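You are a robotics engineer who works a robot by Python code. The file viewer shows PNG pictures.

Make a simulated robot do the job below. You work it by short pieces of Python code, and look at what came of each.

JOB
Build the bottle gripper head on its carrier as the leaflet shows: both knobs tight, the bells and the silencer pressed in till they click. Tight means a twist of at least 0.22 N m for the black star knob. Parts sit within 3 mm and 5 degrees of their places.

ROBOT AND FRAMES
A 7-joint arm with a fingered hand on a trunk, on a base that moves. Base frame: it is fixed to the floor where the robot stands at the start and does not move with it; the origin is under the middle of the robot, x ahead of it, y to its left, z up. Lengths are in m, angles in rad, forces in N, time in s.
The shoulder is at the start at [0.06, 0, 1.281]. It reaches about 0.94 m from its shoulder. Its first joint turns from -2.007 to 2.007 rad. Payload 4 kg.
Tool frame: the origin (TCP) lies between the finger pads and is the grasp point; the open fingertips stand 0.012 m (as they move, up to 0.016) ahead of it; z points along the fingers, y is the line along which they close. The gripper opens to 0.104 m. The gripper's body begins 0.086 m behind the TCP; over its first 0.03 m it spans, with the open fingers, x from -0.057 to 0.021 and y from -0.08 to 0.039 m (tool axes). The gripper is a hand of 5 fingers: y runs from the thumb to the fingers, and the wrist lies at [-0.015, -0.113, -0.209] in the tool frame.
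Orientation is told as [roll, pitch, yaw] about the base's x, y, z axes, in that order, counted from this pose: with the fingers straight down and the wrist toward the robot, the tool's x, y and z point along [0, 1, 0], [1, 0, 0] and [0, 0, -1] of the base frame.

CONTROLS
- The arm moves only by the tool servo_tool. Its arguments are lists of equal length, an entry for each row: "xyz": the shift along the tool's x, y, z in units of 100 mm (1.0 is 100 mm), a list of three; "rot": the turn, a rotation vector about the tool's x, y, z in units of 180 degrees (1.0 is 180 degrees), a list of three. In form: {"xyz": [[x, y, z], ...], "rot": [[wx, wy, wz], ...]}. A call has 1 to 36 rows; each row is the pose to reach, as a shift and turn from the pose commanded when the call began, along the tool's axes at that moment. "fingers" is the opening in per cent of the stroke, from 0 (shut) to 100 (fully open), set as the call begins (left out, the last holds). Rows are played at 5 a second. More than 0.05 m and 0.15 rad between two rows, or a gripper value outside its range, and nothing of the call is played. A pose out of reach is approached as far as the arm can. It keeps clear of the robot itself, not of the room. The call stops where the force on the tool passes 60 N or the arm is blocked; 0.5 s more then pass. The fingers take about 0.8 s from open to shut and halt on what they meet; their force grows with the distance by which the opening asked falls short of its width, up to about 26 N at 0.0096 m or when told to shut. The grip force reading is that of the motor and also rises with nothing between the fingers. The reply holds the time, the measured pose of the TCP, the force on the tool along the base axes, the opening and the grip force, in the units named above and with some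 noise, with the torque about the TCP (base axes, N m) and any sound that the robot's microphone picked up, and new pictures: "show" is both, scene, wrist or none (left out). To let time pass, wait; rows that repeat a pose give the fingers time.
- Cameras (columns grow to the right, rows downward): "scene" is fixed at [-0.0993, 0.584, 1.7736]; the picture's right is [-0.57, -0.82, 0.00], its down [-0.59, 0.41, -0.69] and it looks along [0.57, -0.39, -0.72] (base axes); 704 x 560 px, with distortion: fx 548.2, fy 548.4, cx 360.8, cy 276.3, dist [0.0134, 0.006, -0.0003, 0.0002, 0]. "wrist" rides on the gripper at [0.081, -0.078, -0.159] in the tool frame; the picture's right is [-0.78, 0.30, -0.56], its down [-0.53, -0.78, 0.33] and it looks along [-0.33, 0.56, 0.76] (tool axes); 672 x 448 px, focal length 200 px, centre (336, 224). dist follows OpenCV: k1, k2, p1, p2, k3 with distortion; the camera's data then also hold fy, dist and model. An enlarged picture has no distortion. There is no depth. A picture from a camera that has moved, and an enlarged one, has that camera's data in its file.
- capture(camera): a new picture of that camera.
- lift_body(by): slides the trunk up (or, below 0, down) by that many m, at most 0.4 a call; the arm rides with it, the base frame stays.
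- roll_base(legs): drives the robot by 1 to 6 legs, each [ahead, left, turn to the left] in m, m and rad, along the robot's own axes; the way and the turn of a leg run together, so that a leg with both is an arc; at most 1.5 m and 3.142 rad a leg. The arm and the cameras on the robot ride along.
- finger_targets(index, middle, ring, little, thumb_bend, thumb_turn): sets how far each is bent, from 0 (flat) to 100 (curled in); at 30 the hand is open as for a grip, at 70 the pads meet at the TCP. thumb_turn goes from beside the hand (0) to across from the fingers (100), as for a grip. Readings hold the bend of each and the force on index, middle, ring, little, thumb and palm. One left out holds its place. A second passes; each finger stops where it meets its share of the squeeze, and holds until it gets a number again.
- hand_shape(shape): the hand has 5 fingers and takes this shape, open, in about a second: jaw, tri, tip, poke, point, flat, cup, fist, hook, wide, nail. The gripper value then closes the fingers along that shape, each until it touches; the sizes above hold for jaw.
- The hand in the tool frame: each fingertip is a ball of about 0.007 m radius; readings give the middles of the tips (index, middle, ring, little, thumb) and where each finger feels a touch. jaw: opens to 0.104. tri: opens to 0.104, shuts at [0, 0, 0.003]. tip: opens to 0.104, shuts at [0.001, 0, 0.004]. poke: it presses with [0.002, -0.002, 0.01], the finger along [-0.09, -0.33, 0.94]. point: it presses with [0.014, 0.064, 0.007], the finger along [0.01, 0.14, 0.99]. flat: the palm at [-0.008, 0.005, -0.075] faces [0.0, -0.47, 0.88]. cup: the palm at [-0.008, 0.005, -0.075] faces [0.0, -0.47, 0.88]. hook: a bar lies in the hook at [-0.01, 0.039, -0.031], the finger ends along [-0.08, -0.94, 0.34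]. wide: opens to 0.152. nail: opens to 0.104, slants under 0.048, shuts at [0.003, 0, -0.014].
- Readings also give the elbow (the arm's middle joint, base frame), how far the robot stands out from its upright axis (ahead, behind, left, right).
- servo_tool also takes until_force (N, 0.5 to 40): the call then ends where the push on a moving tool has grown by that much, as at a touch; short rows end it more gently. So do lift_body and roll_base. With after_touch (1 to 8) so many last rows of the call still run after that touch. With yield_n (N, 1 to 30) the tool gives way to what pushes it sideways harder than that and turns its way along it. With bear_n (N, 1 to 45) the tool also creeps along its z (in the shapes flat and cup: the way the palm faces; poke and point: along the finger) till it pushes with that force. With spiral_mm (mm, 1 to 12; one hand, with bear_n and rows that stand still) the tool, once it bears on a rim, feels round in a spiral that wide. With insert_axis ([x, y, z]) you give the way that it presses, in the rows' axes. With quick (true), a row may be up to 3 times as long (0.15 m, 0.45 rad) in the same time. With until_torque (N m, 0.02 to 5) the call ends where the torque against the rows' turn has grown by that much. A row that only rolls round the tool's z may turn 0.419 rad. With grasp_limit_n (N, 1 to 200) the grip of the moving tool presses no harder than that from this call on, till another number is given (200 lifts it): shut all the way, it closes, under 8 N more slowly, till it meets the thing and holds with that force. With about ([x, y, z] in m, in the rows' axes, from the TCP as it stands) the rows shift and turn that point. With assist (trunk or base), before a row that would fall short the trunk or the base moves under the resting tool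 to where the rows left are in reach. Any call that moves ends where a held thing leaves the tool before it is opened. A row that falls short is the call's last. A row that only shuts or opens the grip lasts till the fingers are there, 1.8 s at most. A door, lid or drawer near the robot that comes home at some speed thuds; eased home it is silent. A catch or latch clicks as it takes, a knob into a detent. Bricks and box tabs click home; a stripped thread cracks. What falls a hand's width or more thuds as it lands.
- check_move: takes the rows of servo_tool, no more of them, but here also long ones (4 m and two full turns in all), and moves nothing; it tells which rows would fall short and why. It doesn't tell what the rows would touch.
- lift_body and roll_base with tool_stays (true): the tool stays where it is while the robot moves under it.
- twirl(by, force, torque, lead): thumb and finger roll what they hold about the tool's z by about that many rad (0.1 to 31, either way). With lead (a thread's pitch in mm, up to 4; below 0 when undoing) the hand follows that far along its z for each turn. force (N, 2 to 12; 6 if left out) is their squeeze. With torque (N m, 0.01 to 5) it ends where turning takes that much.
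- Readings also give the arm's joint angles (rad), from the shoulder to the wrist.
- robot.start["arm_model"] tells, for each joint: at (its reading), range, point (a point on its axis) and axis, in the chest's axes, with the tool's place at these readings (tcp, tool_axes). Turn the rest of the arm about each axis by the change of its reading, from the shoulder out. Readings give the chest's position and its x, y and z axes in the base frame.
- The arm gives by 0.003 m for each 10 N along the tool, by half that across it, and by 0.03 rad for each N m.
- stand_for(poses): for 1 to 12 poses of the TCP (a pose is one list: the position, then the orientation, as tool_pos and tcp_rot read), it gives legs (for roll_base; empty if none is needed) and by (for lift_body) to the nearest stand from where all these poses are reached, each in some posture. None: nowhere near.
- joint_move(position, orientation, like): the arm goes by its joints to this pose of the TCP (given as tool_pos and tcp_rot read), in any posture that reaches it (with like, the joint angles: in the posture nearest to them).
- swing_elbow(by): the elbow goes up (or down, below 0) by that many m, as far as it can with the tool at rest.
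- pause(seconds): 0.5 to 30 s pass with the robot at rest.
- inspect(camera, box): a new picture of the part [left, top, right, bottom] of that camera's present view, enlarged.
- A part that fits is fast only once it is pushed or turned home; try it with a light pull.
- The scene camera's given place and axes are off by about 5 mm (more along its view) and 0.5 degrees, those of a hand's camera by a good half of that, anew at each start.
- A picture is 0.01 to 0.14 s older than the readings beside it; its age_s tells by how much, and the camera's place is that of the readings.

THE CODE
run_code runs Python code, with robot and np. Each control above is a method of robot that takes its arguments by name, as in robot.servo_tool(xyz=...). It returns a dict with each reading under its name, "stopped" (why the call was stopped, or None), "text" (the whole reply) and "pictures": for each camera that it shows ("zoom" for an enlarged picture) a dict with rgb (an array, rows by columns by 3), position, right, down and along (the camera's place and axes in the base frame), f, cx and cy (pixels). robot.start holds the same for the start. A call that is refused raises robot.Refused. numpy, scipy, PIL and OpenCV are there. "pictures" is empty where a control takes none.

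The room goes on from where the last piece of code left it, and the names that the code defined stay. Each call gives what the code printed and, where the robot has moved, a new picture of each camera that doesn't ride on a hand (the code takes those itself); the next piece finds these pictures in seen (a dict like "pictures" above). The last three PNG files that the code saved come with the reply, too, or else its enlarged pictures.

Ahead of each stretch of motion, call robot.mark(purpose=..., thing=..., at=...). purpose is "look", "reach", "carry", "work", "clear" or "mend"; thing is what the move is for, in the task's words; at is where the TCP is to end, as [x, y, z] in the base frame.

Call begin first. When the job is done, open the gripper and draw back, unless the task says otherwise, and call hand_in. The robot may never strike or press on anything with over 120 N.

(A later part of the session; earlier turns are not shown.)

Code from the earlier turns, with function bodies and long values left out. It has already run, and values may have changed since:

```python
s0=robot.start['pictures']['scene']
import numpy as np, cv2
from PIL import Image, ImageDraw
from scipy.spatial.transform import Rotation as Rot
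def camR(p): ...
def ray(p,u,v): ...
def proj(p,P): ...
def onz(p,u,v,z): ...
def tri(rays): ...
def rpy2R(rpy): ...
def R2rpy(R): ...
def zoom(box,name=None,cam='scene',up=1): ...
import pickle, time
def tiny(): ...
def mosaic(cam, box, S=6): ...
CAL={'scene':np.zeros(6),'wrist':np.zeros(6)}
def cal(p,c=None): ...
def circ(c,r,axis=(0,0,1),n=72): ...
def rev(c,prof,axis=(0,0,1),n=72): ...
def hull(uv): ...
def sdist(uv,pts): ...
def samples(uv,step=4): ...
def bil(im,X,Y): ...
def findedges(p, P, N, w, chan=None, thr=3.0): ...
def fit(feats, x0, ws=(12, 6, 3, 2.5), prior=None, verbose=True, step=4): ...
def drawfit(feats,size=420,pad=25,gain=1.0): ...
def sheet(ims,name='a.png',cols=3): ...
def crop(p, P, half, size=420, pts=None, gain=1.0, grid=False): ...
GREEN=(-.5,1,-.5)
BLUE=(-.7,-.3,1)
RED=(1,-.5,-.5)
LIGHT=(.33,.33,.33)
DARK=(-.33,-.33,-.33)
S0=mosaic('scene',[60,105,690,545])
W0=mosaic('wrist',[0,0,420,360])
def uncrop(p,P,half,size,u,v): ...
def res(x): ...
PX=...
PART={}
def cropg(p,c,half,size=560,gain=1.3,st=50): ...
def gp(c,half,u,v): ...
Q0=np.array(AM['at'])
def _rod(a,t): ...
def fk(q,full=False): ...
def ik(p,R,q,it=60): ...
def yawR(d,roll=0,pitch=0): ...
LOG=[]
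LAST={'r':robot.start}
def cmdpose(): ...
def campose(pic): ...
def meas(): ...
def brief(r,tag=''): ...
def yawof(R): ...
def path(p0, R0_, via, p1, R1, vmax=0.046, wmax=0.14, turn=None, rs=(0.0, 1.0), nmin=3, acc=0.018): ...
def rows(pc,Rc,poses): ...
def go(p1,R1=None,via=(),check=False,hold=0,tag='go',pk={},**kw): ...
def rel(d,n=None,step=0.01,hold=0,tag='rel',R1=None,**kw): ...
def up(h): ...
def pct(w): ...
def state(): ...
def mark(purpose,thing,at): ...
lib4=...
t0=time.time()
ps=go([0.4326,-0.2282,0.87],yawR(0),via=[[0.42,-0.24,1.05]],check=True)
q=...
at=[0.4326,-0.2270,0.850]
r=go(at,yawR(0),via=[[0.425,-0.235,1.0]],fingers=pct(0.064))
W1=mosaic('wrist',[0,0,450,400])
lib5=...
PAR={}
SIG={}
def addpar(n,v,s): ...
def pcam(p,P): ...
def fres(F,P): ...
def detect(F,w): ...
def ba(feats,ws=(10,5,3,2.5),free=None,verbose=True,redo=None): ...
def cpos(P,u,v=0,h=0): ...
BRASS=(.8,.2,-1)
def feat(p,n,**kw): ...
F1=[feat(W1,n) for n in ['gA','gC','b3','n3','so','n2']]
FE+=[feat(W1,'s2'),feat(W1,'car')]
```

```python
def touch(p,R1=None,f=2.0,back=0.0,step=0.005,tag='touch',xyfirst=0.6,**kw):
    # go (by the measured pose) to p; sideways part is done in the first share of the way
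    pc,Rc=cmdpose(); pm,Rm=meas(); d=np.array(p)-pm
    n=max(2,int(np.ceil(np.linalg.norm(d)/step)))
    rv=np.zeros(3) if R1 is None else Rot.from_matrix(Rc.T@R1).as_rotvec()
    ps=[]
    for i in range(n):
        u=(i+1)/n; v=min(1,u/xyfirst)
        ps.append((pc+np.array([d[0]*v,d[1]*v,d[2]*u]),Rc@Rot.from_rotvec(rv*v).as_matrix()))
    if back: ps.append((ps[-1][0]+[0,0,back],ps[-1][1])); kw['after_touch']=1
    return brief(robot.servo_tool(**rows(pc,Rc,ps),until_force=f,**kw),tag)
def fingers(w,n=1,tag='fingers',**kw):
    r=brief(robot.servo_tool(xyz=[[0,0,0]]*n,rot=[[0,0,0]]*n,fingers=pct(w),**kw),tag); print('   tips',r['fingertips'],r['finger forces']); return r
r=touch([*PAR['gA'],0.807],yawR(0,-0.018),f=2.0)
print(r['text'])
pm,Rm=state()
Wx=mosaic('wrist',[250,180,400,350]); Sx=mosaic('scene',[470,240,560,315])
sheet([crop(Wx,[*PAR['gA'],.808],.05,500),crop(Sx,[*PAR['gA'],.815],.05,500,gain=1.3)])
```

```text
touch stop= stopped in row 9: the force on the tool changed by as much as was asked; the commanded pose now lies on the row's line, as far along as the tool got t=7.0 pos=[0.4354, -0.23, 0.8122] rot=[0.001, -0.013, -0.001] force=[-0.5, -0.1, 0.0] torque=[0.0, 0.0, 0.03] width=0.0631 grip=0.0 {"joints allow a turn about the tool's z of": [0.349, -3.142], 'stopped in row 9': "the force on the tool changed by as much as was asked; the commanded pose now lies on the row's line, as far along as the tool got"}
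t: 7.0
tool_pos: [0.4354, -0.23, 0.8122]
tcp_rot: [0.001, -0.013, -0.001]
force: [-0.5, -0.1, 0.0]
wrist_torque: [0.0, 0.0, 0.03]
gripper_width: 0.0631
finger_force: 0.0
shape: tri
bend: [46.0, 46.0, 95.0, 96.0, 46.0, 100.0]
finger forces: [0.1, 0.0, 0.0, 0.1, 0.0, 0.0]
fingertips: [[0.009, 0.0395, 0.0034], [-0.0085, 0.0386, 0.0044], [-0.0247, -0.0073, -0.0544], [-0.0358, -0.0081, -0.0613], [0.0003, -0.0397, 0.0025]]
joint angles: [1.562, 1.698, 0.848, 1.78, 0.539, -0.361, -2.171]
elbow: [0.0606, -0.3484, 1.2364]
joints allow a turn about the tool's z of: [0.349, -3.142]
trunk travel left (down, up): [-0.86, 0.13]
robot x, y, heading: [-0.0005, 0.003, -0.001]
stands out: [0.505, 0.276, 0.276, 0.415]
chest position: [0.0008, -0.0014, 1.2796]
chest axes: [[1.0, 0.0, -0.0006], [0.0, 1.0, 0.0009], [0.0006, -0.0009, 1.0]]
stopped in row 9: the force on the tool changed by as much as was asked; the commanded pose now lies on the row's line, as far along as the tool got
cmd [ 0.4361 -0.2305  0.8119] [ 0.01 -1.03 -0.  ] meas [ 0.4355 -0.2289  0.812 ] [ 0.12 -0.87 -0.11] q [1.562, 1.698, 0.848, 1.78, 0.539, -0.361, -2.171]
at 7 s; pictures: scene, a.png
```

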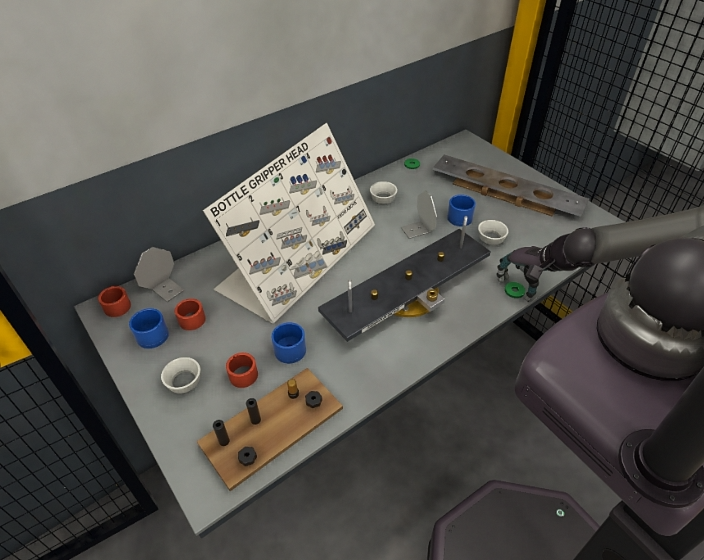

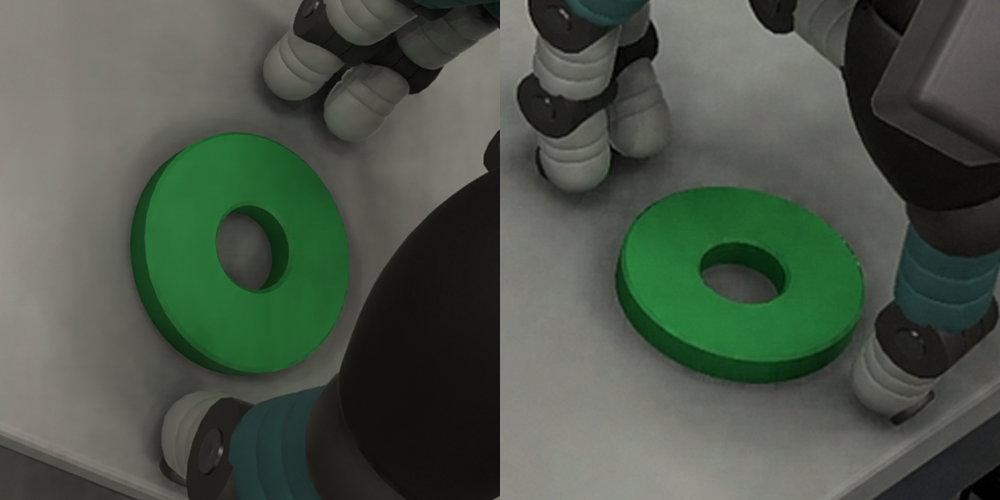

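```python
r=fingers(0,grasp_limit_n=10); print(r['text'].split('fingertips')[1][:400])
pm,Rm=state()
def wshot(P,half,S=6):
    pm,Rm=meas(); c=cal(LAST['w']); uv=proj(c,np.array(P)+half*np.array([[1,0,0],[-1,0,0],[0,1,0],[0,-1,0],[0,0,1],[0,0,-1]]))
    return mosaic('wrist',np.r_[uv.min(0),uv.max(0)],S)
def sshot(P,half,S=6):
    uv=proj(cal(dict(s0,cam='scene')),np.array(P)+half*np.array([[1,0,0],[-1,0,0],[0,1,0],[0,-1,0],[0,0,1],[0,0,-1]]))
    return mosaic('scene',np.r_[uv.min(0),uv.max(0)],S)
Wx=wshot(pm,.05); Sx=sshot(pm,.05)
sheet([crop(Wx,pm,.05,500),crop(Sx,pm,.05,500,gain=1.3)])
```

```text
fingers stop= None t=8.7 pos=[0.4362, -0.2301, 0.8132] rot=[0.001, -0.013, -0.001] force=[-0.9, 0.2, 2.4] torque=[-0.02, 0.03, 0.03] width=0.0392 grip=6.9 {'mean force': [-0.26, 0.04, 0.21], 'touch': [[0.0078, 0.0216, 0.0064], [-0.0073, 0.0199, 0.0065], None, None, [0.0013, -0.0243, 0.0047]], "joints allow a turn about the tool's z of": [0.349, -3.142]}
   tips [[0.0091, 0.0269, 0.0051], [-0.0093, 0.0254, 0.0031], [-0.0252, -0.0075, -0.0596], [-0.0362, -0.008, -0.0649], [0.0014, -0.0289, 0.0032]] [4.3, 3.4, 0.0, 0.0, 7.7, 0.1]
: [[0.0091, 0.0269, 0.0051], [-0.0093, 0.0254, 0.0031], [-0.0252, -0.0075, -0.0596], [-0.0362, -0.008, -0.0649], [0.0014, -0.0289, 0.0032]]
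touch: [[0.0078, 0.0216, 0.0064], [-0.0073, 0.0199, 0.0065], -, -, [0.0013, -0.0243, 0.0047]]
joint angles: [1.564, 1.696, 0.848, 1.78, 0.539, -0.361, -2.171]
elbow: [0.0606, -0.3484, 1.2364]
joints allow a turn about the tool's z of: [0.349, -3.142]
trunk tra
cmd [ 0.436  -0.2304  0.8116] [ 0.01 -1.03  0.  ] meas [ 0.4346 -0.2299  0.8134] [ 0.1  -0.92  0.02] q [1.564, 1.696, 0.848, 1.78, 0.539, -0.361, -2.171]
at 9 s; pictures: scene, a.png
```

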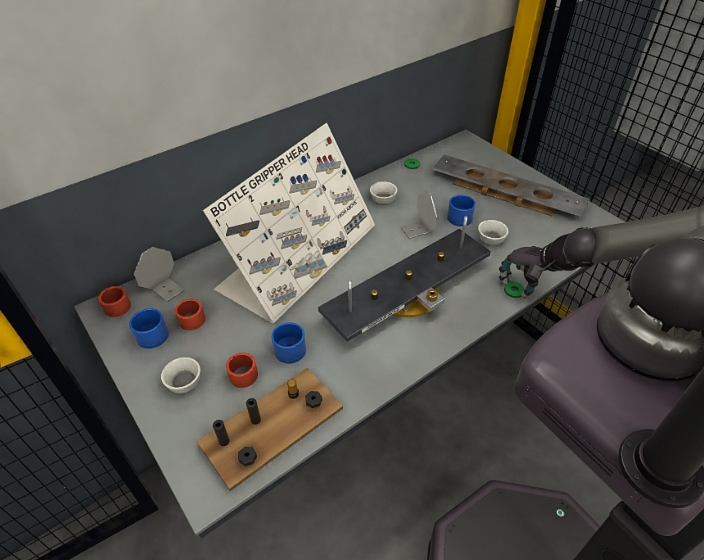

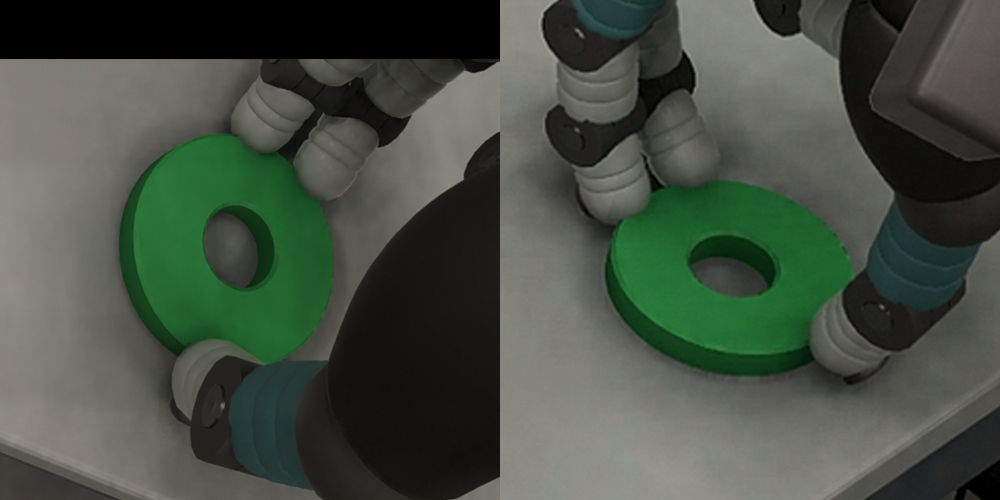

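```python
for n in ('W0','W1'): SIG[n]=(np.zeros(6),np.array([.0007]*3+[.0015]*3))
N1=cpos(PAR,PAR['dn'][2]);N2=cpos(PAR,0);N3=cpos(PAR,-PAR['dn'][2]); print(N1,N2,N3)
mark('carry','green seal',N1+[0,0,.012])
r=go(N1+[0.001,0,.044],yawR(3,-0.018),via=[up(.11),N1+[-0.01,-0.02,.10]],pk=dict(acc=0.012))
print(r['fingertips'],r['finger forces'],r['elbow'])
pm,Rm=state()
W2=mosaic('wrist',[120,40,420,340]); Sx=sshot(pm,.06)
sheet([crop(W2,pm+[0,0,-.02],.06,500),crop(Sx,pm+[0,0,-.02],.06,500,gain=1.3)])
```

```text
[0.57   0.0936 0.8562] [ 0.5756 -0.0086  0.8562] [ 0.5811 -0.1107  0.8562]
go stop= None t=12.9 pos=[0.5701, 0.0935, 0.8996] rot=[0.003, -0.019, 0.057] force=[0.0, 0.0, -0.2] torque=[-0.04, 0.0, -0.02] width=0.039 grip=5.8 {'touch': [[0.0083, 0.0209, 0.0058], [-0.007, 0.0207, 0.006], None, None, [0.0011, -0.0238, 0.0056]], "joints allow a turn about the tool's z of": [3.665, -0.698]}
[[0.0091, 0.0269, 0.0051], [-0.0086, 0.0244, 0.005], [-0.0248, -0.0054, -0.0634], [-0.0373, -0.0071, -0.0678], [0.0014, -0.0289, 0.0032]] [2.0, 1.7, 0.1, 0.1, 3.7, 0.1] [0.3192, -0.2294, 1.2212]
cmd [0.571  0.0934 0.9007] [ 0.   -1.03  2.99] meas [0.5716 0.0943 0.8998] [ 0.02 -1.15  3.21] q [0.73, 1.737, 1.187, 1.803, 0.609, -1.021, -1.738]
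at 13 s; pictures: scene, a.png
```

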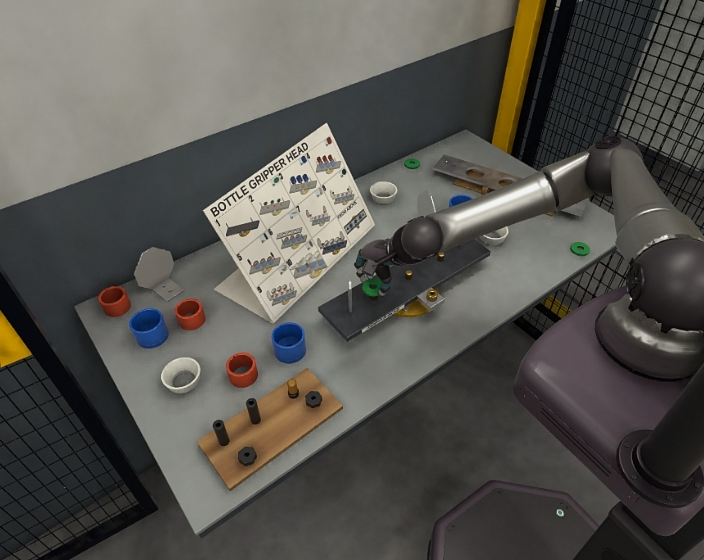

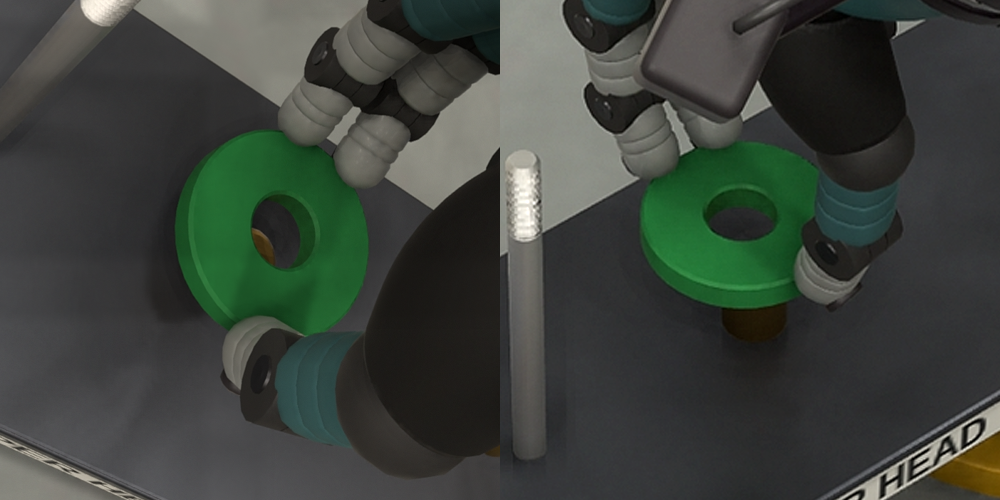

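```python
lib6=r'''
def axis_of(h): 
    a=np.array([h[3],h[4],1.]); return a/np.linalg.norm(a)
def prof_of(kind,P):
    if kind=='g': r,h=P['dg']; c=.0007
    elif kind=='b': r,h=P['db']; c=.001
    elif kind=='r': r,h=P['dr']; c=.002
    elif kind=='p': r,h=P['dp']; c=.0008
    return [(r-c,0),(r,c),(r,h-c),(r-c,h)]
CH={'g':GREEN,'b':BLUE,'r':RED,'p':DARK}
def hfeat(p,kind,n='h',**kw):
    F=dict(p=p,nm=n,dep=[n],f=lambda P:rev(P[n][:3],prof_of(kind,P),axis_of(P[n])),chan=CH[kind],thr=4); F.update(kw); return F
def hcirc(p,r,h,n='h',**kw):
    F=dict(p=p,nm=n+'c',dep=[n],f=lambda P:circ(P[n][:3]+axis_of(P[n])*h,r,axis_of(P[n])),chan=DARK,thr=1.0); F.update(kw); return F
def newpic(p,n,s=(.0007,.0015)):
    p['id']=n; addpar(n,np.zeros(6),[s[0]]*3+[s[1]]*3); return p
def pc_(p): 
    q=dict(p)
    if 'id' in p and p['id'] in PAR:
        c=pcam(p,PAR); q.update({k:c[k] for k in ('position','right','down','along')}); q['cam']='none'
    return q
CAL['none']=np.zeros(6)
'''
open('lib6.py','w').write(lib6); exec(lib6)
newpic(W2,'W2')
F2=[feat(W2,n) for n in ['s1','car','n2']]
FE+=F2; ba(FE,ws=(8,5,3),redo=F2,verbose=False); ba(FE,ws=(2.5,),redo=F2)
addpar('h',[*(pm+[-.002,0,-.012]),0,0.1],[.01,.01,.01,.3,.3])
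H=[hfeat(W2,'g'),hfeat(Sx,'g')]
ba(H,ws=(30,20,10,5,3),free=['h'])
sheet(drawfit(H,450,20)+drawfit(F2,450,0),'a.png')
```

```text
scene [-0.001   0.0022 -0.0064  0.0084 -0.0051 -0.0026] +- [1.85 1.66 2.79 0.32 1.18 1.15]
wrist [ 0.0014  0.0004  0.0017  0.0031 -0.0015 -0.0022] +- [1.62 1.66 2.54 1.22 1.03 1.43]
zt [0.8024] +- [2.33]
car [ 0.5752 -0.0079  0.0558  0.8573] +- [2.01 1.89 1.6  2.3 ]
dg [0.0238 0.0079] +- [0.05 0.1 ]
db [0.0349 0.0562] +- [0.06 0.13]
dr [0.0299 0.0451] +- [0.06 0.17]
dw [0.039 0.032] +- [0.07 0.16]
dn [0.0078 0.019  0.102 ] +- [0.02 0.06 0.16]
ds [0.0039 0.0985 0.1699] +- [0.02 0.17 0.26]
do [ 0.0118  0.0161 -0.0799  0.0006] +- [0.03 0.06 0.13 0.07]
dc [0.2191 0.0543 0.0144] +- [0.34 0.1  0.08]
gA [ 0.435  -0.2271] +- [2.02 1.9 ]
gB [ 0.4443 -0.4722] +- [2.15 2.05]
gC [ 0.9976 -0.3528] +- [2.44 2.32]
b1 [0.5851 0.3082] +- [2.05 1.91]
b2 [0.7947 0.5432] +- [2.28 2.14]
b3 [ 0.7171 -0.3015] +- [2.18 2.08]
r1 [0.5821 0.4218] +- [2.09 1.94]
r2 [0.7873 0.4525] +- [2.23 2.09]
r3 [0.9232 0.5818] +- [2.4  2.26]
w1 [0.6403 0.5303] +- [2.16 2.03]
w2 [ 0.6069 -0.3146] +- [2.12 2.02]
w3 [ 0.9094 -0.1787] +- [2.28 2.17]
W0 [-0.0007  0.0007  0.0001  0.0023 -0.0004 -0.0035] +- [0.57 0.48 0.53 0.92 0.9  0.88]
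W1 [ 0.0009 -0.0007 -0.0008  0.0032 -0.001  -0.0059] +- [0.41 0.45 0.46 0.91 0.9  0.88]
W2 [ 0.     -0.      0.0008 -0.005   0.0011  0.0089] +- [0.57 0.54 0.5  1.05 1.02 0.95]
S/gA 70/70:0.14; S/gB 64/64:0.15; S/gC 50/51:0.11; S/b1 145/147:0.11; S/b2 148/149:0.19; S/b3 113/118:0.14; S/r1 128/128:0.07; S/r2 118/118:0.09; S/r3 118/118:0.10; S/w1 132/133:0.13; S/w2 94/94:0.08; S/w3 84/84:0.08; S/n1 57/58:0.15; S/n2 56/57:0.15; S/n3 55/55:0.16; S/s1 130/143:0.16; S/s2 135/142:0.31; S/so 69/76:0.24; S/car 159/208:0.20; W0/gA 60/73:0.24; W0/gB 56/59:0.29; W0/gC 36/37:0.21; W0/b3 92/94:0.12; W0/w2 87/87:0.16; W0/w3 69/69:0.18; W0/n1 71/74:0.36; W0/n2 60/62:0.37; W0/n3 51/53:0.40; W0/s1 214/236:0.37; W0/s2 96/112:0.26; W0/so 73/91:0.84; W0/car 200/275:0.34; W1/gA 158/159:0.23; W1/gC 51/51:0.38; W1/b3 161/171:0.19; W1/n3 134/135:0.45; W1/so 305/324:0.35; W1/n2 116/193:0.39; W1/s2 371/425:0.19; W1/car 136/994:0.30; W2/s1 66/304:1.05; W2/car 16/411:0.70; W2/n2 42/112:0.25
h [ 0.574   0.094   0.884  -0.0269  0.0726] +- [0.14 0.11 0.22 6.62 6.88]
W2/h 57/178:1.39; S/h 22/75:1.86
at 13 s; pictures: a.png
```

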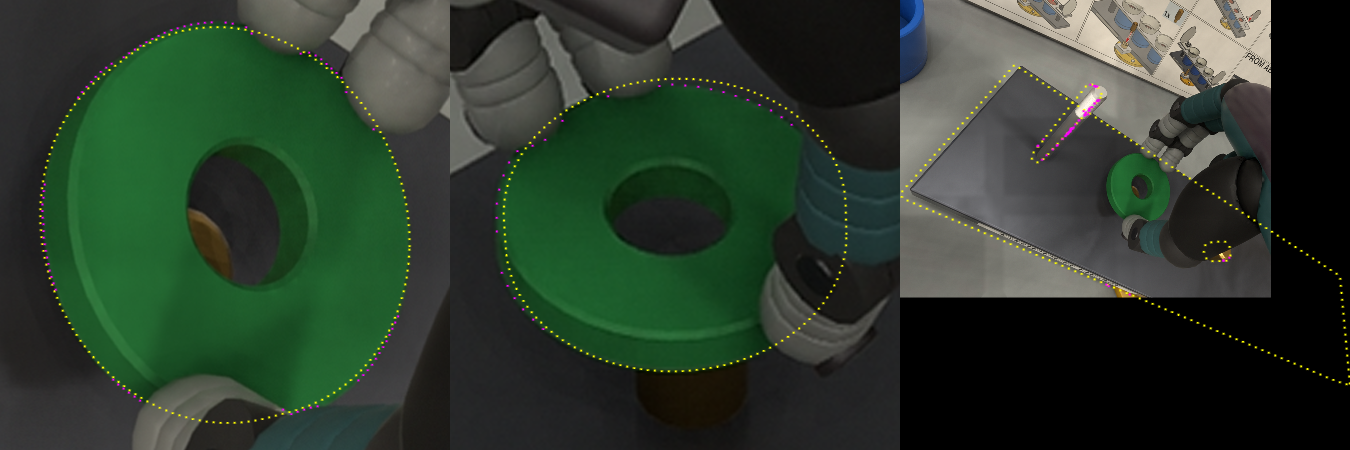

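```python
FE=[F for F in FE if F['p'] is not W2]; PAR['W2'][:]=0
ba(FE,ws=(2.5,),redo=[],verbose=False)
for n in ('scene','wrist','zt','car','dc','W0','W1'): print(n,PAR[n])
F2=[feat(W2,n) for n in ['s1','car']]
for F in F2: F['uv']=proj(pcam(W2,PAR),F['f'](PAR))
im=W2['rgb'].copy()
for F in F2:
    for q in samples(F['uv'],10)[0]: cv2.circle(im,(int(q[0]),int(q[1])),2,(255,255,0),-1)
Image.fromarray(im[200:1700,:1500]).resize((1000,1000),Image.LANCZOS).save('a.png')
```

```text
scene [-0.0042  0.0012 -0.0054  0.008  -0.0017  0.0002]
wrist [ 0.0014  0.0013  0.0016  0.003  -0.0012 -0.0036]
zt [0.8015]
car [ 0.5754 -0.0094  0.0514  0.8565]
dc [0.2192 0.054  0.0147]
W0 [-0.0008  0.0007  0.0002 -0.0004  0.0001  0.0007]
W1 [ 0.0009 -0.0005 -0.0001  0.0009 -0.0003 -0.0014]
at 13 s; pictures: a.png
```

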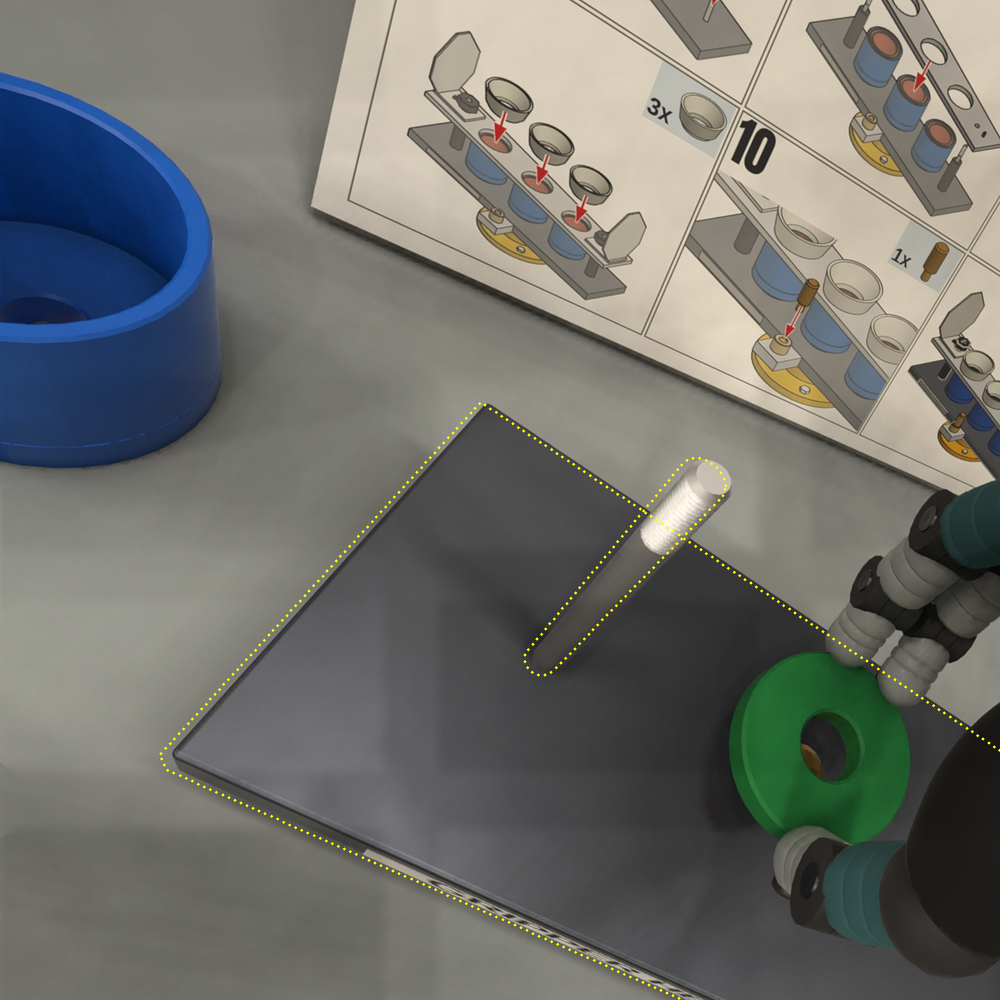

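```python
F2=[feat(W2,'s1',chan=LIGHT,thr=1.0),feat(W2,'car',thr=2),feat(W2,'b1')]
ba(F2,ws=(24,16,8,4),free=['W2'])
FE+=F2; ba(FE,ws=(4,2.5),redo=F2,verbose=False)
for n in ('scene','wrist','zt','car','dc','W0','W1','W2'): print(n,PAR[n])
print([(F['nm'],(abs(F['d'])<1.2).sum(),F['n']) for F in F2])
addpar('h',[.573,.094,.885,0,0.07],[.01,.01,.01,.3,.3])
H=[hfeat(W2,'g'),hfeat(Sx,'g')]
ba(H,ws=(14,8,5,3),free=['h'])
N1=cpos(PAR,PAR['dn'][2]); print('N1',N1)
sheet(drawfit(H,450,20)+drawfit(F2[:1],450,20),'a.png')
```

```text
W2 [-0.0005  0.0002 -0.0026 -0.0011 -0.0024  0.0005] +- [0.08 0.1  0.1  0.44 0.47 0.22]
W2/s1 195/298:0.39; W2/car 118/403:0.48; W2/b1 194/428:0.44
scene [-0.0055  0.0001 -0.0049  0.008   0.0002  0.0021]
wrist [ 0.0021  0.0016  0.0004  0.0008 -0.0009 -0.0016]
zt [0.802]
car [ 0.5753 -0.0108  0.0487  0.8571]
dc [0.2197 0.054  0.0148]
W0 [-0.0009  0.0007  0.0006 -0.      0.0008  0.0005]
W1 [ 0.0011 -0.0003  0.0005  0.0014  0.0002 -0.0014]
W2 [ 0.0001 -0.0001 -0.0011 -0.0012 -0.0012  0.0006]
[('s1', np.int64(197), 299), ('car', np.int64(177), 403), ('b1', np.int64(203), 429)]
h [ 0.5704  0.0952  0.8893 -0.0126  0.0161] +- [0.11 0.08 0.18 4.59 4.76]
W2/h 129/180:0.35; S/h 48/75:0.55
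N1 [0.5704 0.0911 0.8571]
at 13 s; pictures: a.png
```

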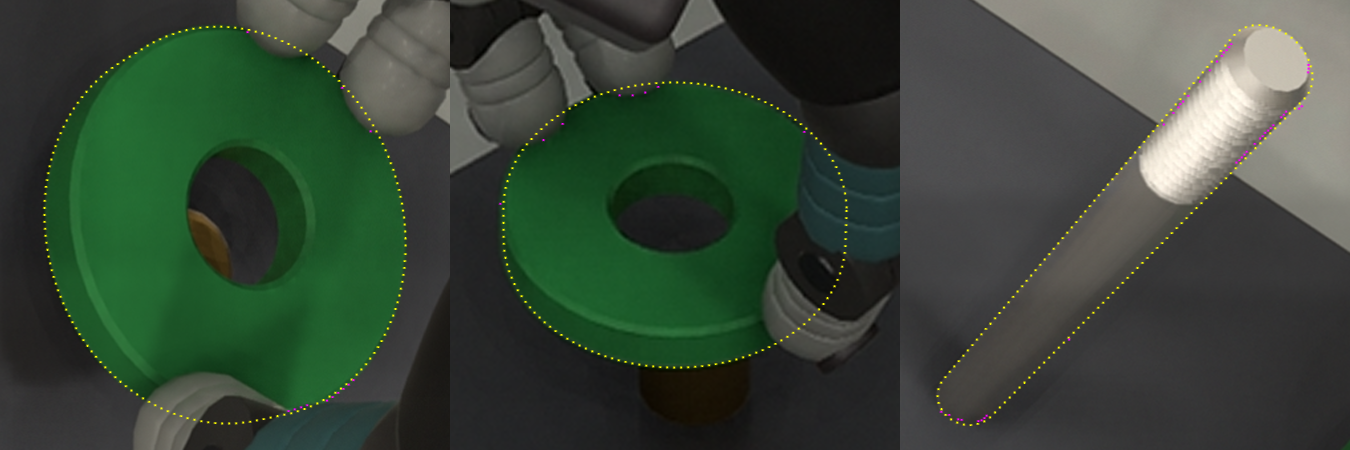

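```python
Fn=[feat(W2,'n1'),feat(Sx,'n1')]
for F in Fn: F['uv']=proj(pcam(F['p'],PAR),F['f'](PAR))
pts=np.vstack([circ(N1+[0,0,PAR['dn'][1]],PAR['dn'][0]-.002,n=30),circ(N1+[0,0,PAR['dn'][1]-.002],PAR['dn'][0],n=30),circ(N1,PAR['dn'][0],n=30),circ(PAR['h'][:3]+[0,0,.0079],.0092,n=30)])
pic=pc_(W2)
sheet([crop(pic,N1+[0,0,.019],.02,500,pts,1.5),crop(Sx,N1+[0,0,.015],.025,500,pts,2)],'a.png')
for n in ('dn','ds','do','dg','db'): print(n,PAR[n])
print('; '.join('%s/%s %d/%d:%.2f'%(F['p'].get('id','S'),F['nm'],(abs(F['d'])<1.2).sum(),F['n'],np.median(abs(F['d']))) for F in FE))
sheet([drawfit([F],600,10,1.3)[0] for F in FE if F['nm']=='car'],'b.png',cols=2)
```

```text
dn [0.0078 0.0189 0.102 ]
ds [0.004  0.0984 0.17  ]
do [ 0.0119  0.0161 -0.08    0.0006]
dg [0.0238 0.0079]
db [0.0349 0.0562]
S/gA 70/70:0.18; S/gB 64/64:0.11; S/gC 50/51:0.08; S/b1 145/147:0.16; S/b2 147/149:0.14; S/b3 113/118:0.12; S/r1 128/128:0.07; S/r2 118/118:0.09; S/r3 118/118:0.09; S/w1 132/133:0.13; S/w2 94/94:0.06; S/w3 84/84:0.07; S/n1 57/58:0.20; S/n2 56/57:0.12; S/n3 55/55:0.14; S/s1 130/143:0.18; S/s2 135/142:0.24; S/so 68/76:0.25; S/car 181/208:0.48; W0/gA 59/73:0.26; W0/gB 56/59:0.28; W0/gC 36/37:0.25; W0/b3 92/94:0.15; W0/w2 87/87:0.18; W0/w3 69/69:0.13; W0/n1 71/74:0.33; W0/n2 59/62:0.36; W0/n3 51/53:0.40; W0/s1 211/236:0.42; W0/s2 96/112:0.23; W0/so 81/91:0.80; W0/car 193/275:0.33; W1/gA 158/159:0.30; W1/gC 51/51:0.41; W1/b3 161/171:0.21; W1/n3 135/135:0.38; W1/so 304/324:0.37; W1/n2 126/193:0.34; W1/s2 368/425:0.17; W1/car 186/994:0.88; W2/s1 197/299:0.20; W2/car 177/403:0.25; W2/b1 203/429:0.29
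at 13 s; pictures: a.png, b.png
```

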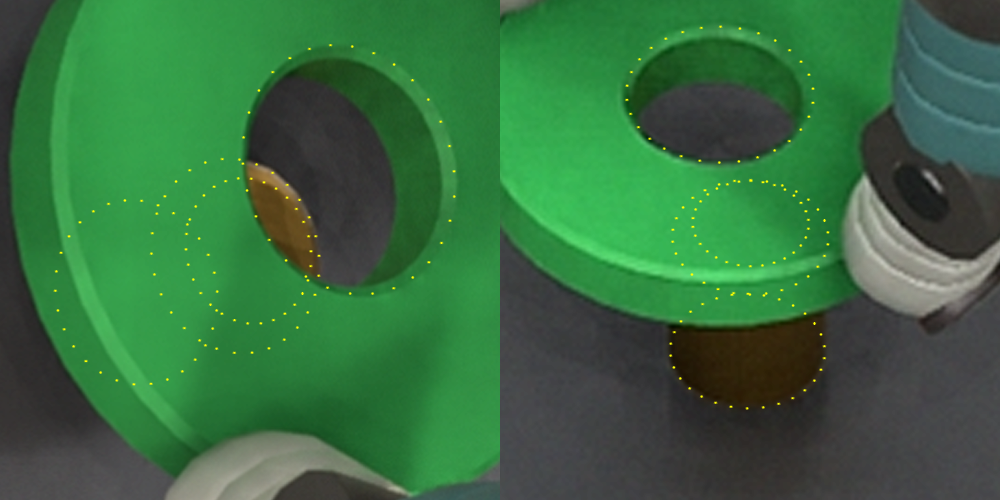

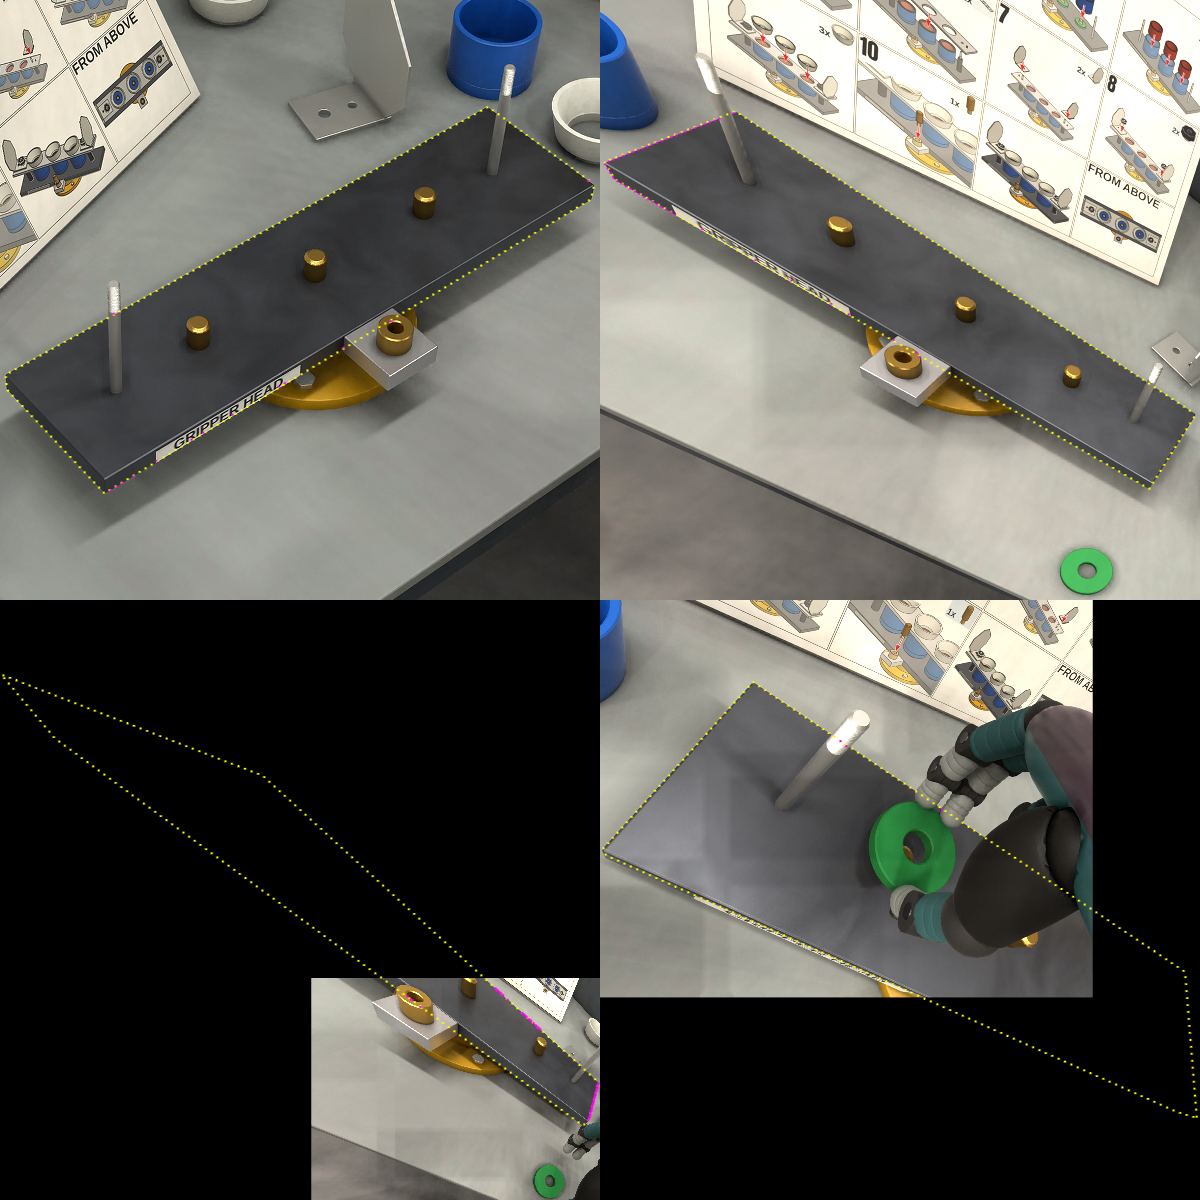

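```python
def descend(d,lat=0.008,step=0.005,f=2.5,R1=None,tag='descend',**kw):
    # down by -d[2]; the sideways part and the turn are done within the first `lat` m of the way
    pc,Rc=cmdpose(); d=np.array(d,float)
    rv=np.zeros(3) if R1 is None else Rot.from_matrix(Rc.T@R1).as_rotvec(); Re=Rc@Rot.from_rotvec(rv).as_matrix()
    n1=max(2,int(np.ceil(max(np.hypot(np.hypot(d[0],d[1]),lat)/step,np.linalg.norm(rv)/0.04)))); ps=[]
    for i in range(n1):
        u=(i+1)/n1; v=np.sin(u*np.pi/2)
        ps.append((pc+[d[0]*v,d[1]*v,-lat*u],Rc@Rot.from_rotvec(rv*v).as_matrix()))
    n2=int(np.ceil((-d[2]-lat)/step-1e-6))
    for i in range(n2): ps.append((pc+[d[0],d[1],-lat+(d[2]+lat)*(i+1)/n2],Re))
    if f: kw['until_force']=f
    r=robot.servo_tool(**rows(pc,Rc,ps),**kw); return brief(r,tag)
lib4=lib4.replace("{k:v for k,v in r.items() if k not in known} or ''","{k:v for k,v in r.items() if k not in known and not k.startswith(('joints allow','stopped in','touch'))} or ''").replace("r['stopped'],' '","(r['stopped'] or '')[:90],' '")
_L=LOG;_LA=LAST;exec(lib4);LOG=_L;LAST=_LA; open('lib4.py','w').write(lib4)
d=N1-PAR['h'][:3]; print(d)
r=descend(d+[0,0,-.003],f=2.5)
pm,Rm=state()
Wx=wshot(pm,.05); Sx=sshot(pm,.05)
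sheet([crop(Wx,pm,.05,450),crop(Sx,pm,.05,450,gain=1.3)])
```

```text
[-0.     -0.0041 -0.0322]
descend stop= stopped in row 8: the force on the tool changed by as much as was asked; the commanded pos t=15.4 pos=[0.57, 0.0894, 0.8677] rot=[0.003, -0.019, 0.057] force=[1.6, -0.3, 1.0] torque=[-0.02, -0.01, -0.02] width=0.0391 grip=4.8 
cmd [0.571  0.0894 0.8686] [ 0.   -1.03  2.99] meas [0.5704 0.09   0.8693] [-0.04 -1.12  3.11] q [0.731, 1.796, 1.136, 1.752, 0.534, -0.977, -1.719]
at 15 s; pictures: scene, a.png
```

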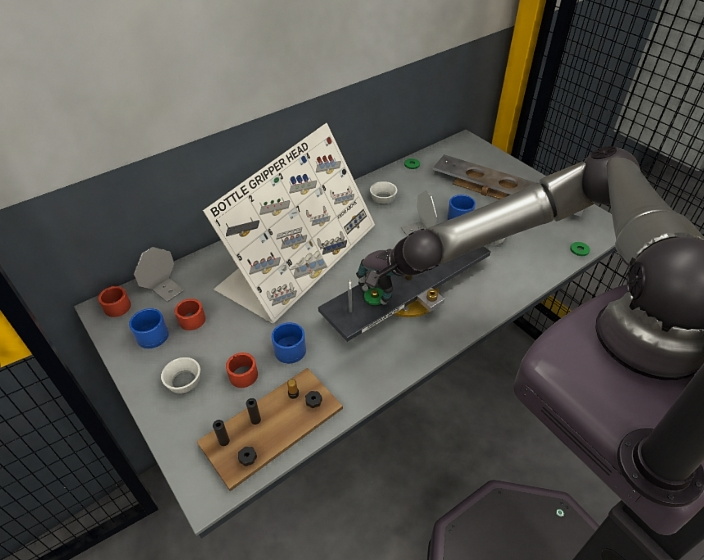

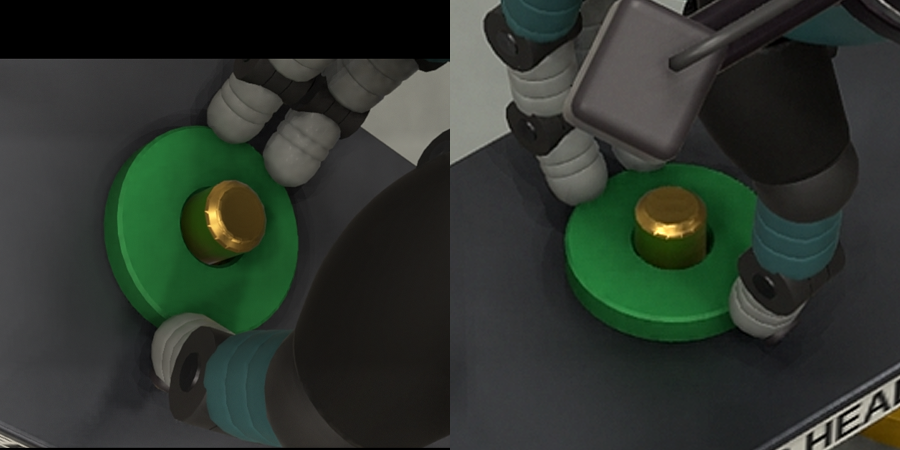

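```python
lib7=r'''
def handsph(w,shape='tri'):
    a=w/2+.007; k=max(a+.008,.03); S=[]
    for x in ((.009,-.009) if shape!='jaw' else (.006,-.011,-.028)):
        S+=[(x,a,.004,.008),(x,(a+k)/2,-.012,.009),(x,k,-.028,.011),(x,(k+.04)/2+.002,-.05,.012),(x,.03,-.075,.014)]
    S+=[(0,-a,.003,.008),(0,-a-.004,-.015,.011),(0,-max(a+.004,.025),-.035,.012),(.003,-(a+.045)/2,-.06,.018),(.003,-.045,-.085,.021)]
    if shape=='jaw': S+=[(-.043,a,-.018,.008),(-.046,k,-.04,.011),(-.046,.03,-.075,.012)]
    else: S+=[(-.025,-.007,-.055,.009),(-.037,-.008,-.062,.009),(-.028,.01,-.038,.011),(-.044,.006,-.047,.011),(-.03,.028,-.045,.012),(-.047,.022,-.055,.012)]
    for x in (-.04,-.018,.004):
        for y,z in ((.022,-.085),(-.005,-.1),(-.03,-.11),(-.06,-.11)): S.append((x,y,z,.019))
    S+=[(.081,-.078,-.163,.028),(.04,-.085,-.175,.02),(-.015,-.113,-.209,.055),(-.015,-.065,-.148,.042)]
    return np.array(S)
OBS={}
def setobs(n,x,y,r,zt): OBS[n]=(x,y,r,zt)
LEAF=np.array([[0.678,0.301,0.802],[0.827,-0.092,0.802],[0.962,-0.037,1.07],[0.813,0.356,1.07]])
def clear(ps,w,held=None,skip=(),shape='tri',show=0.02):
    S=handsph(w,shape)
    if held is not None: S=np.vstack([S,held])
    Q=[]
    for (p,R),(p2,R2) in zip(ps,ps[1:]+ps[-1:]):
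        A=p+S[:,:3]@R.T;B=p2+S[:,:3]@R2.T
        Q+=[A*(1-u)+B*u for u in (0,.25,.5,.75)]
    Q=np.array(Q); rr=S[:,3][None]; out={}
    for n,(x,y,r,zt) in OBS.items():
        if n in skip: continue
        dr=np.hypot(Q[...,0]-x,Q[...,1]-y)-r; dz=Q[...,2]-zt
        out[n]=np.hypot(dr.clip(0),dz.clip(0))+np.minimum(np.maximum(dr,dz),0)-rr
    e1=LEAF[1]-LEAF[0];e2=LEAF[3]-LEAF[0]; D=Q-LEAF[0]
    u=(D@e1/(e1@e1)).clip(0,1);v=(D@e2/(e2@e2)).clip(0,1)
    out['leaflet']=np.linalg.norm(D-u[...,None]*e1-v[...,None]*e2,axis=-1)-rr
    out['wall']=1.025-0.05*Q[...,1]-Q[...,0]-rr; out['fence']=Q[...,1]+0.74-rr
    c=cpos(PAR,0);a=PAR['car'][2];D=Q-c; uu=abs(-np.sin(a)*D[...,0]+np.cos(a)*D[...,1])-.22; vv=abs(np.cos(a)*D[...,0]+np.sin(a)*D[...,1])-.054
    if 'car' not in skip: out['car']=np.sqrt(uu.clip(0)**2+vv.clip(0)**2+D[...,2].clip(0)**2)-rr
    res={n:(round(float(d.min()),3),int(np.unravel_index(d.argmin(),d.shape)[0]//4),int(np.unravel_index(d.argmin(),d.shape)[1])) for n,d in out.items() if d.min()<show}
    return res
def ring(r,z0,z1,c=(0,0),n=12):
    return np.array([(c[0]+(r-.004)*np.cos(t),c[1]+(r-.004)*np.sin(t),z,.004) for z in (z0+.004,z1-.004) for t in np.arange(n)*2*np.pi/n])
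def safego(p1,R1=None,via=(),w=0.1,held=None,skip=(),shape='tri',lim=0.004,pk={},dry=False,hold=0,pre=0,tag='go',**kw):
    pc,Rc=cmdpose(); R1=Rc if R1 is None else R1
    via=[v(pc) if callable(v) else np.array(v,float) for v in via]
    ps=[(pc,Rc)]*pre+path(pc,Rc,via,np.array(p1,float),R1,**pk); ps+=ps[-1:]*hold
    cl=clear(ps,w,held,skip,shape); rw=rows(pc,Rc,ps); c=robot.check_move(**rw)['text'].split('fingertips')[0]
    print(len(ps),'rows; clearance',cl,'|',c.strip())
    if dry: return ps
    if any(v[0]<lim for v in cl.values()) or 'every row is in reach' not in c: raise Exception('path not safe')
    r=brief(robot.servo_tool(**rw,**kw),tag); print('   elbow',r['elbow'],'q',r['joint angles'])
    if r['stopped']: raise Exception('stopped: '+r['stopped'])
    return r
'''
open('lib7.py','w').write(lib7); exec(lib7)
ZT=PAR['zt'][0]; ZC=PAR['car'][3]
for n in PX:
    r_,h_={'g':(.024,.008),'b':(.035,.056),'r':(.03,.045),'w':(.039,.032)}[n[0]]; setobs(n,*PAR[n],r_,ZT+h_)
OBS.pop('gA')
for n,u in (('s1',.17),('s2',-.17)): setobs(n,*cpos(PAR,u)[:2],.004,ZC+.099)
for n,u in (('n1',.102),('n2',0),('n3',-.102)): setobs(n,*cpos(PAR,u)[:2],.008,ZC+.019)
setobs('so',*cpos(PAR,0,-.08)[:2],.025,ZC+.017)
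for i,t in enumerate(np.linspace(-.04,.04,5)):
    setobs('GL%d'%i,.941-.25*t,.468+.97*t,.011,ZT+.114); setobs('GR%d'%i,.744+.98*t,-.2-.18*t,.011,ZT+.114)
for i,t in enumerate(np.linspace(-.18,.18,7)): setobs('pl%d'%i,.729+.907*t,-.495+.42*t,.05,.845)
setobs('p1',.469,.448,.01,.877);setobs('p2',.462,.518,.01,.877);setobs('sil',.478,.358,.011,.858);setobs('k1',.436,.335,.018,.837);setobs('k2',.403,.497,.018,.837)
mark('clear','green seal',pm)
fingers(0.062)
T=np.r_[PAR['gB'],ZT+.012]
mark('reach','green seal',T)
r=safego(T+[0,0,.03],yawR(-10,-0.018),via=[up(.13),[0.47,-0.1,1.0],T+[0,0.01,.16]],w=.064,skip=('car','gB'))
pm,Rm=state()
W3=newpic(mosaic('wrist',[180,90,420,340]),'W3')
F3=[feat(W3,n) for n in ('gB','w2','b3')]
ba(F3,ws=(24,14,7,3),free=['W3'])
sheet([drawfit([F],300,15)[0] for F in F3]+[crop(sshot(N1,.04),N1,.04,300)],'a.png',cols=4)
```

```text
fingers stop=  t=17.1 pos=[0.5714, 0.0898, 0.8682] rot=[0.003, -0.019, 0.057] force=[0.0, -0.3, -0.7] torque=[-0.03, 0.02, 0.04] width=0.0615 grip=0.1 {'mean force': [0.11, 0.09, 0.47]}
   tips [[0.009, 0.0382, 0.0046], [-0.0093, 0.0379, 0.0037], [-0.0243, -0.0064, -0.056], [-0.0367, -0.0082, -0.0638], [0.0008, -0.0391, 0.0029]] [0.0, 0.0, 0.1, 0.0, 0.0, 0.0]
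19 rows; clearance {} | every row is in reach
go stop=  t=23.4 pos=[0.4418, -0.4754, 0.8438] rot=[0.0, -0.017, -0.17] force=[-0.2, -0.1, -0.2] torque=[-0.01, -0.02, 0.04] width=0.0615 grip=0.0 
   elbow [0.1124, -0.3423, 1.3047] q [1.419, 1.508, 0.625, 1.168, 0.028, 0.255, -1.302]
cmd [ 0.4412 -0.4743  0.8445] [-0.01 -1.03 -9.99] meas [ 0.4405 -0.4753  0.8434] [-0.12 -1.06 -9.92] q [1.419, 1.508, 0.625, 1.168, 0.028, 0.255, -1.302]
W3 [ 0.0001 -0.0004  0.0003  0.0025 -0.0012 -0.0003] +- [0.25 0.26 0.12 1.02 1.14 0.38]
W3/gB 162/163:0.20; W3/w2 69/269:0.15; W3/b3 0/297:-1.00
at 23 s; pictures: scene, a.png
```

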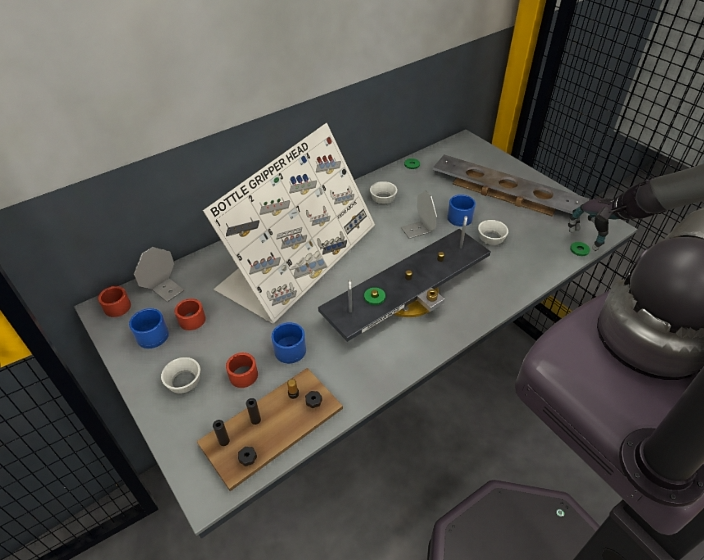

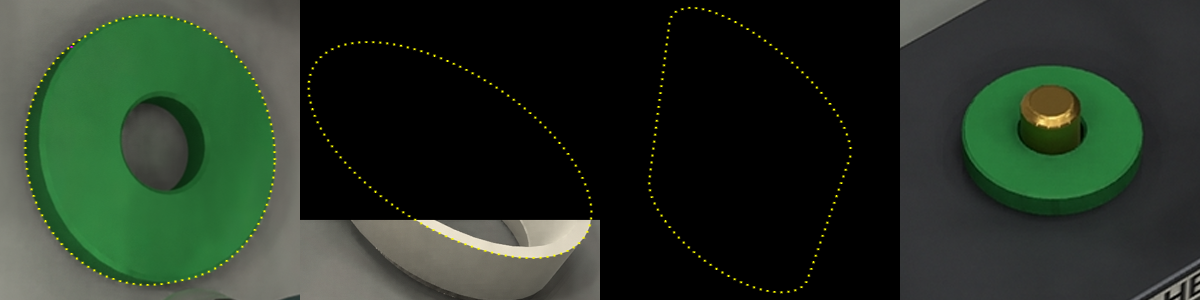

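```python
FE+=F3[:2]
pc,Rc=cmdpose()
r=descend([PAR['gB'][0]+.0005-pc[0],PAR['gB'][1]-.001-pc[1],ZT+.006-pc[2]],f=2.0)
r=fingers(0,grasp_limit_n=10); print(r.get('touch'))
assert 0.035<r['gripper_width']<0.046
OBS.pop('gB'); N2=cpos(PAR,0)
mark('carry','green seal',N2+[0,0,.012])
r=safego(N2+[0.0006,-.0017,.042],yawR(3,-0.018),via=[up(.14),[0.47,-0.2,1.0],N2+[-0.02,-0.02,.12]],w=.048,held=ring(.024,.004,.012),pk=dict(acc=0.012))
pm,Rm=state()
W4=newpic(mosaic('wrist',[100,40,420,340]),'W4'); Sx=sshot(pm,.06)
F4=[feat(W4,'s1',chan=LIGHT,thr=1.0),feat(W4,'car',thr=2),feat(W4,'n1',keep=lambda P,N:N[:,0]-N[:,1]>0.3),feat(W4,'so')]
ba(F4,ws=(24,14,7,3),free=['W4'])
addpar('h',[*(pm+[0,.0015,-.0115]),0,0],[.01,.01,.003,.1,.1])
H=[hfeat(W4,'g'),hfeat(Sx,'g')]
ba(H,ws=(20,12,6,3),free=['h']); print('N2',N2)
sheet(drawfit(H,400,40)+drawfit([F4[0],F4[2],F4[3]],400,20),'a.png')
```

```text
descend stop= stopped in row 8: the force on the tool changed by as much as was asked; the commanded pos t=25.8 pos=[0.4413, -0.4761, 0.8129] rot=[0.001, -0.015, -0.17] force=[0.7, 0.1, 0.2] torque=[-0.04, 0.06, -0.02] width=0.0615 grip=0.1 
fingers stop=  t=27.5 pos=[0.4407, -0.4759, 0.8133] rot=[0.001, -0.017, -0.172] force=[-1.5, 0.6, 2.7] torque=[0.0, 0.04, -0.03] width=0.0378 grip=7.9 {'mean force': [-0.21, 0.24, 0.82]}
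   tips [[0.0088, 0.0258, 0.0036], [-0.0091, 0.0242, 0.0044], [-0.0257, -0.0071, -0.0589], [-0.037, -0.0082, -0.0648], [-0.0002, -0.0299, 0.0029]] [4.8, 2.6, 0.0, 0.0, 8.8, 0.0]
[[0.0067, 0.022, 0.006], [-0.0077, 0.0198, 0.0054], None, None, [-0.0004, -0.0252, 0.0057]]
18 rows; clearance {'n2': (0.014, 17, 48)} | every row is in reach
go stop= stopped in row 5: the held thing left the tool; the commanded pose is now the measured one t=28.9 pos=[0.4438, -0.4705, 0.8635] rot=[-0.001, -0.018, -0.163] force=[0.6, -1.7, 0.0] torque=[0.07, 0.02, 0.0] width=0.0203 grip=0.0 
   elbow [0.11, -0.3435, 1.3218] q [1.424, 1.454, 0.627, 1.223, 0.016, 0.251, -1.271]
Traceback (most recent call last):
  File "code30", line 9, in <module>
    r=safego(N2+[0.0006,-.0017,.042],yawR(3,-0.018),via=[up(.14),[0.47,-0.2,1.0],N2+[-0.02,-0.02,.12]],w=.048,held=ring(.024,.004,.012),pk=dict(acc=0.012))
Exception: stopped: stopped in row 5: the held thing left the tool; the commanded pose is now the measured one
at 29 s; pictures: scene
```

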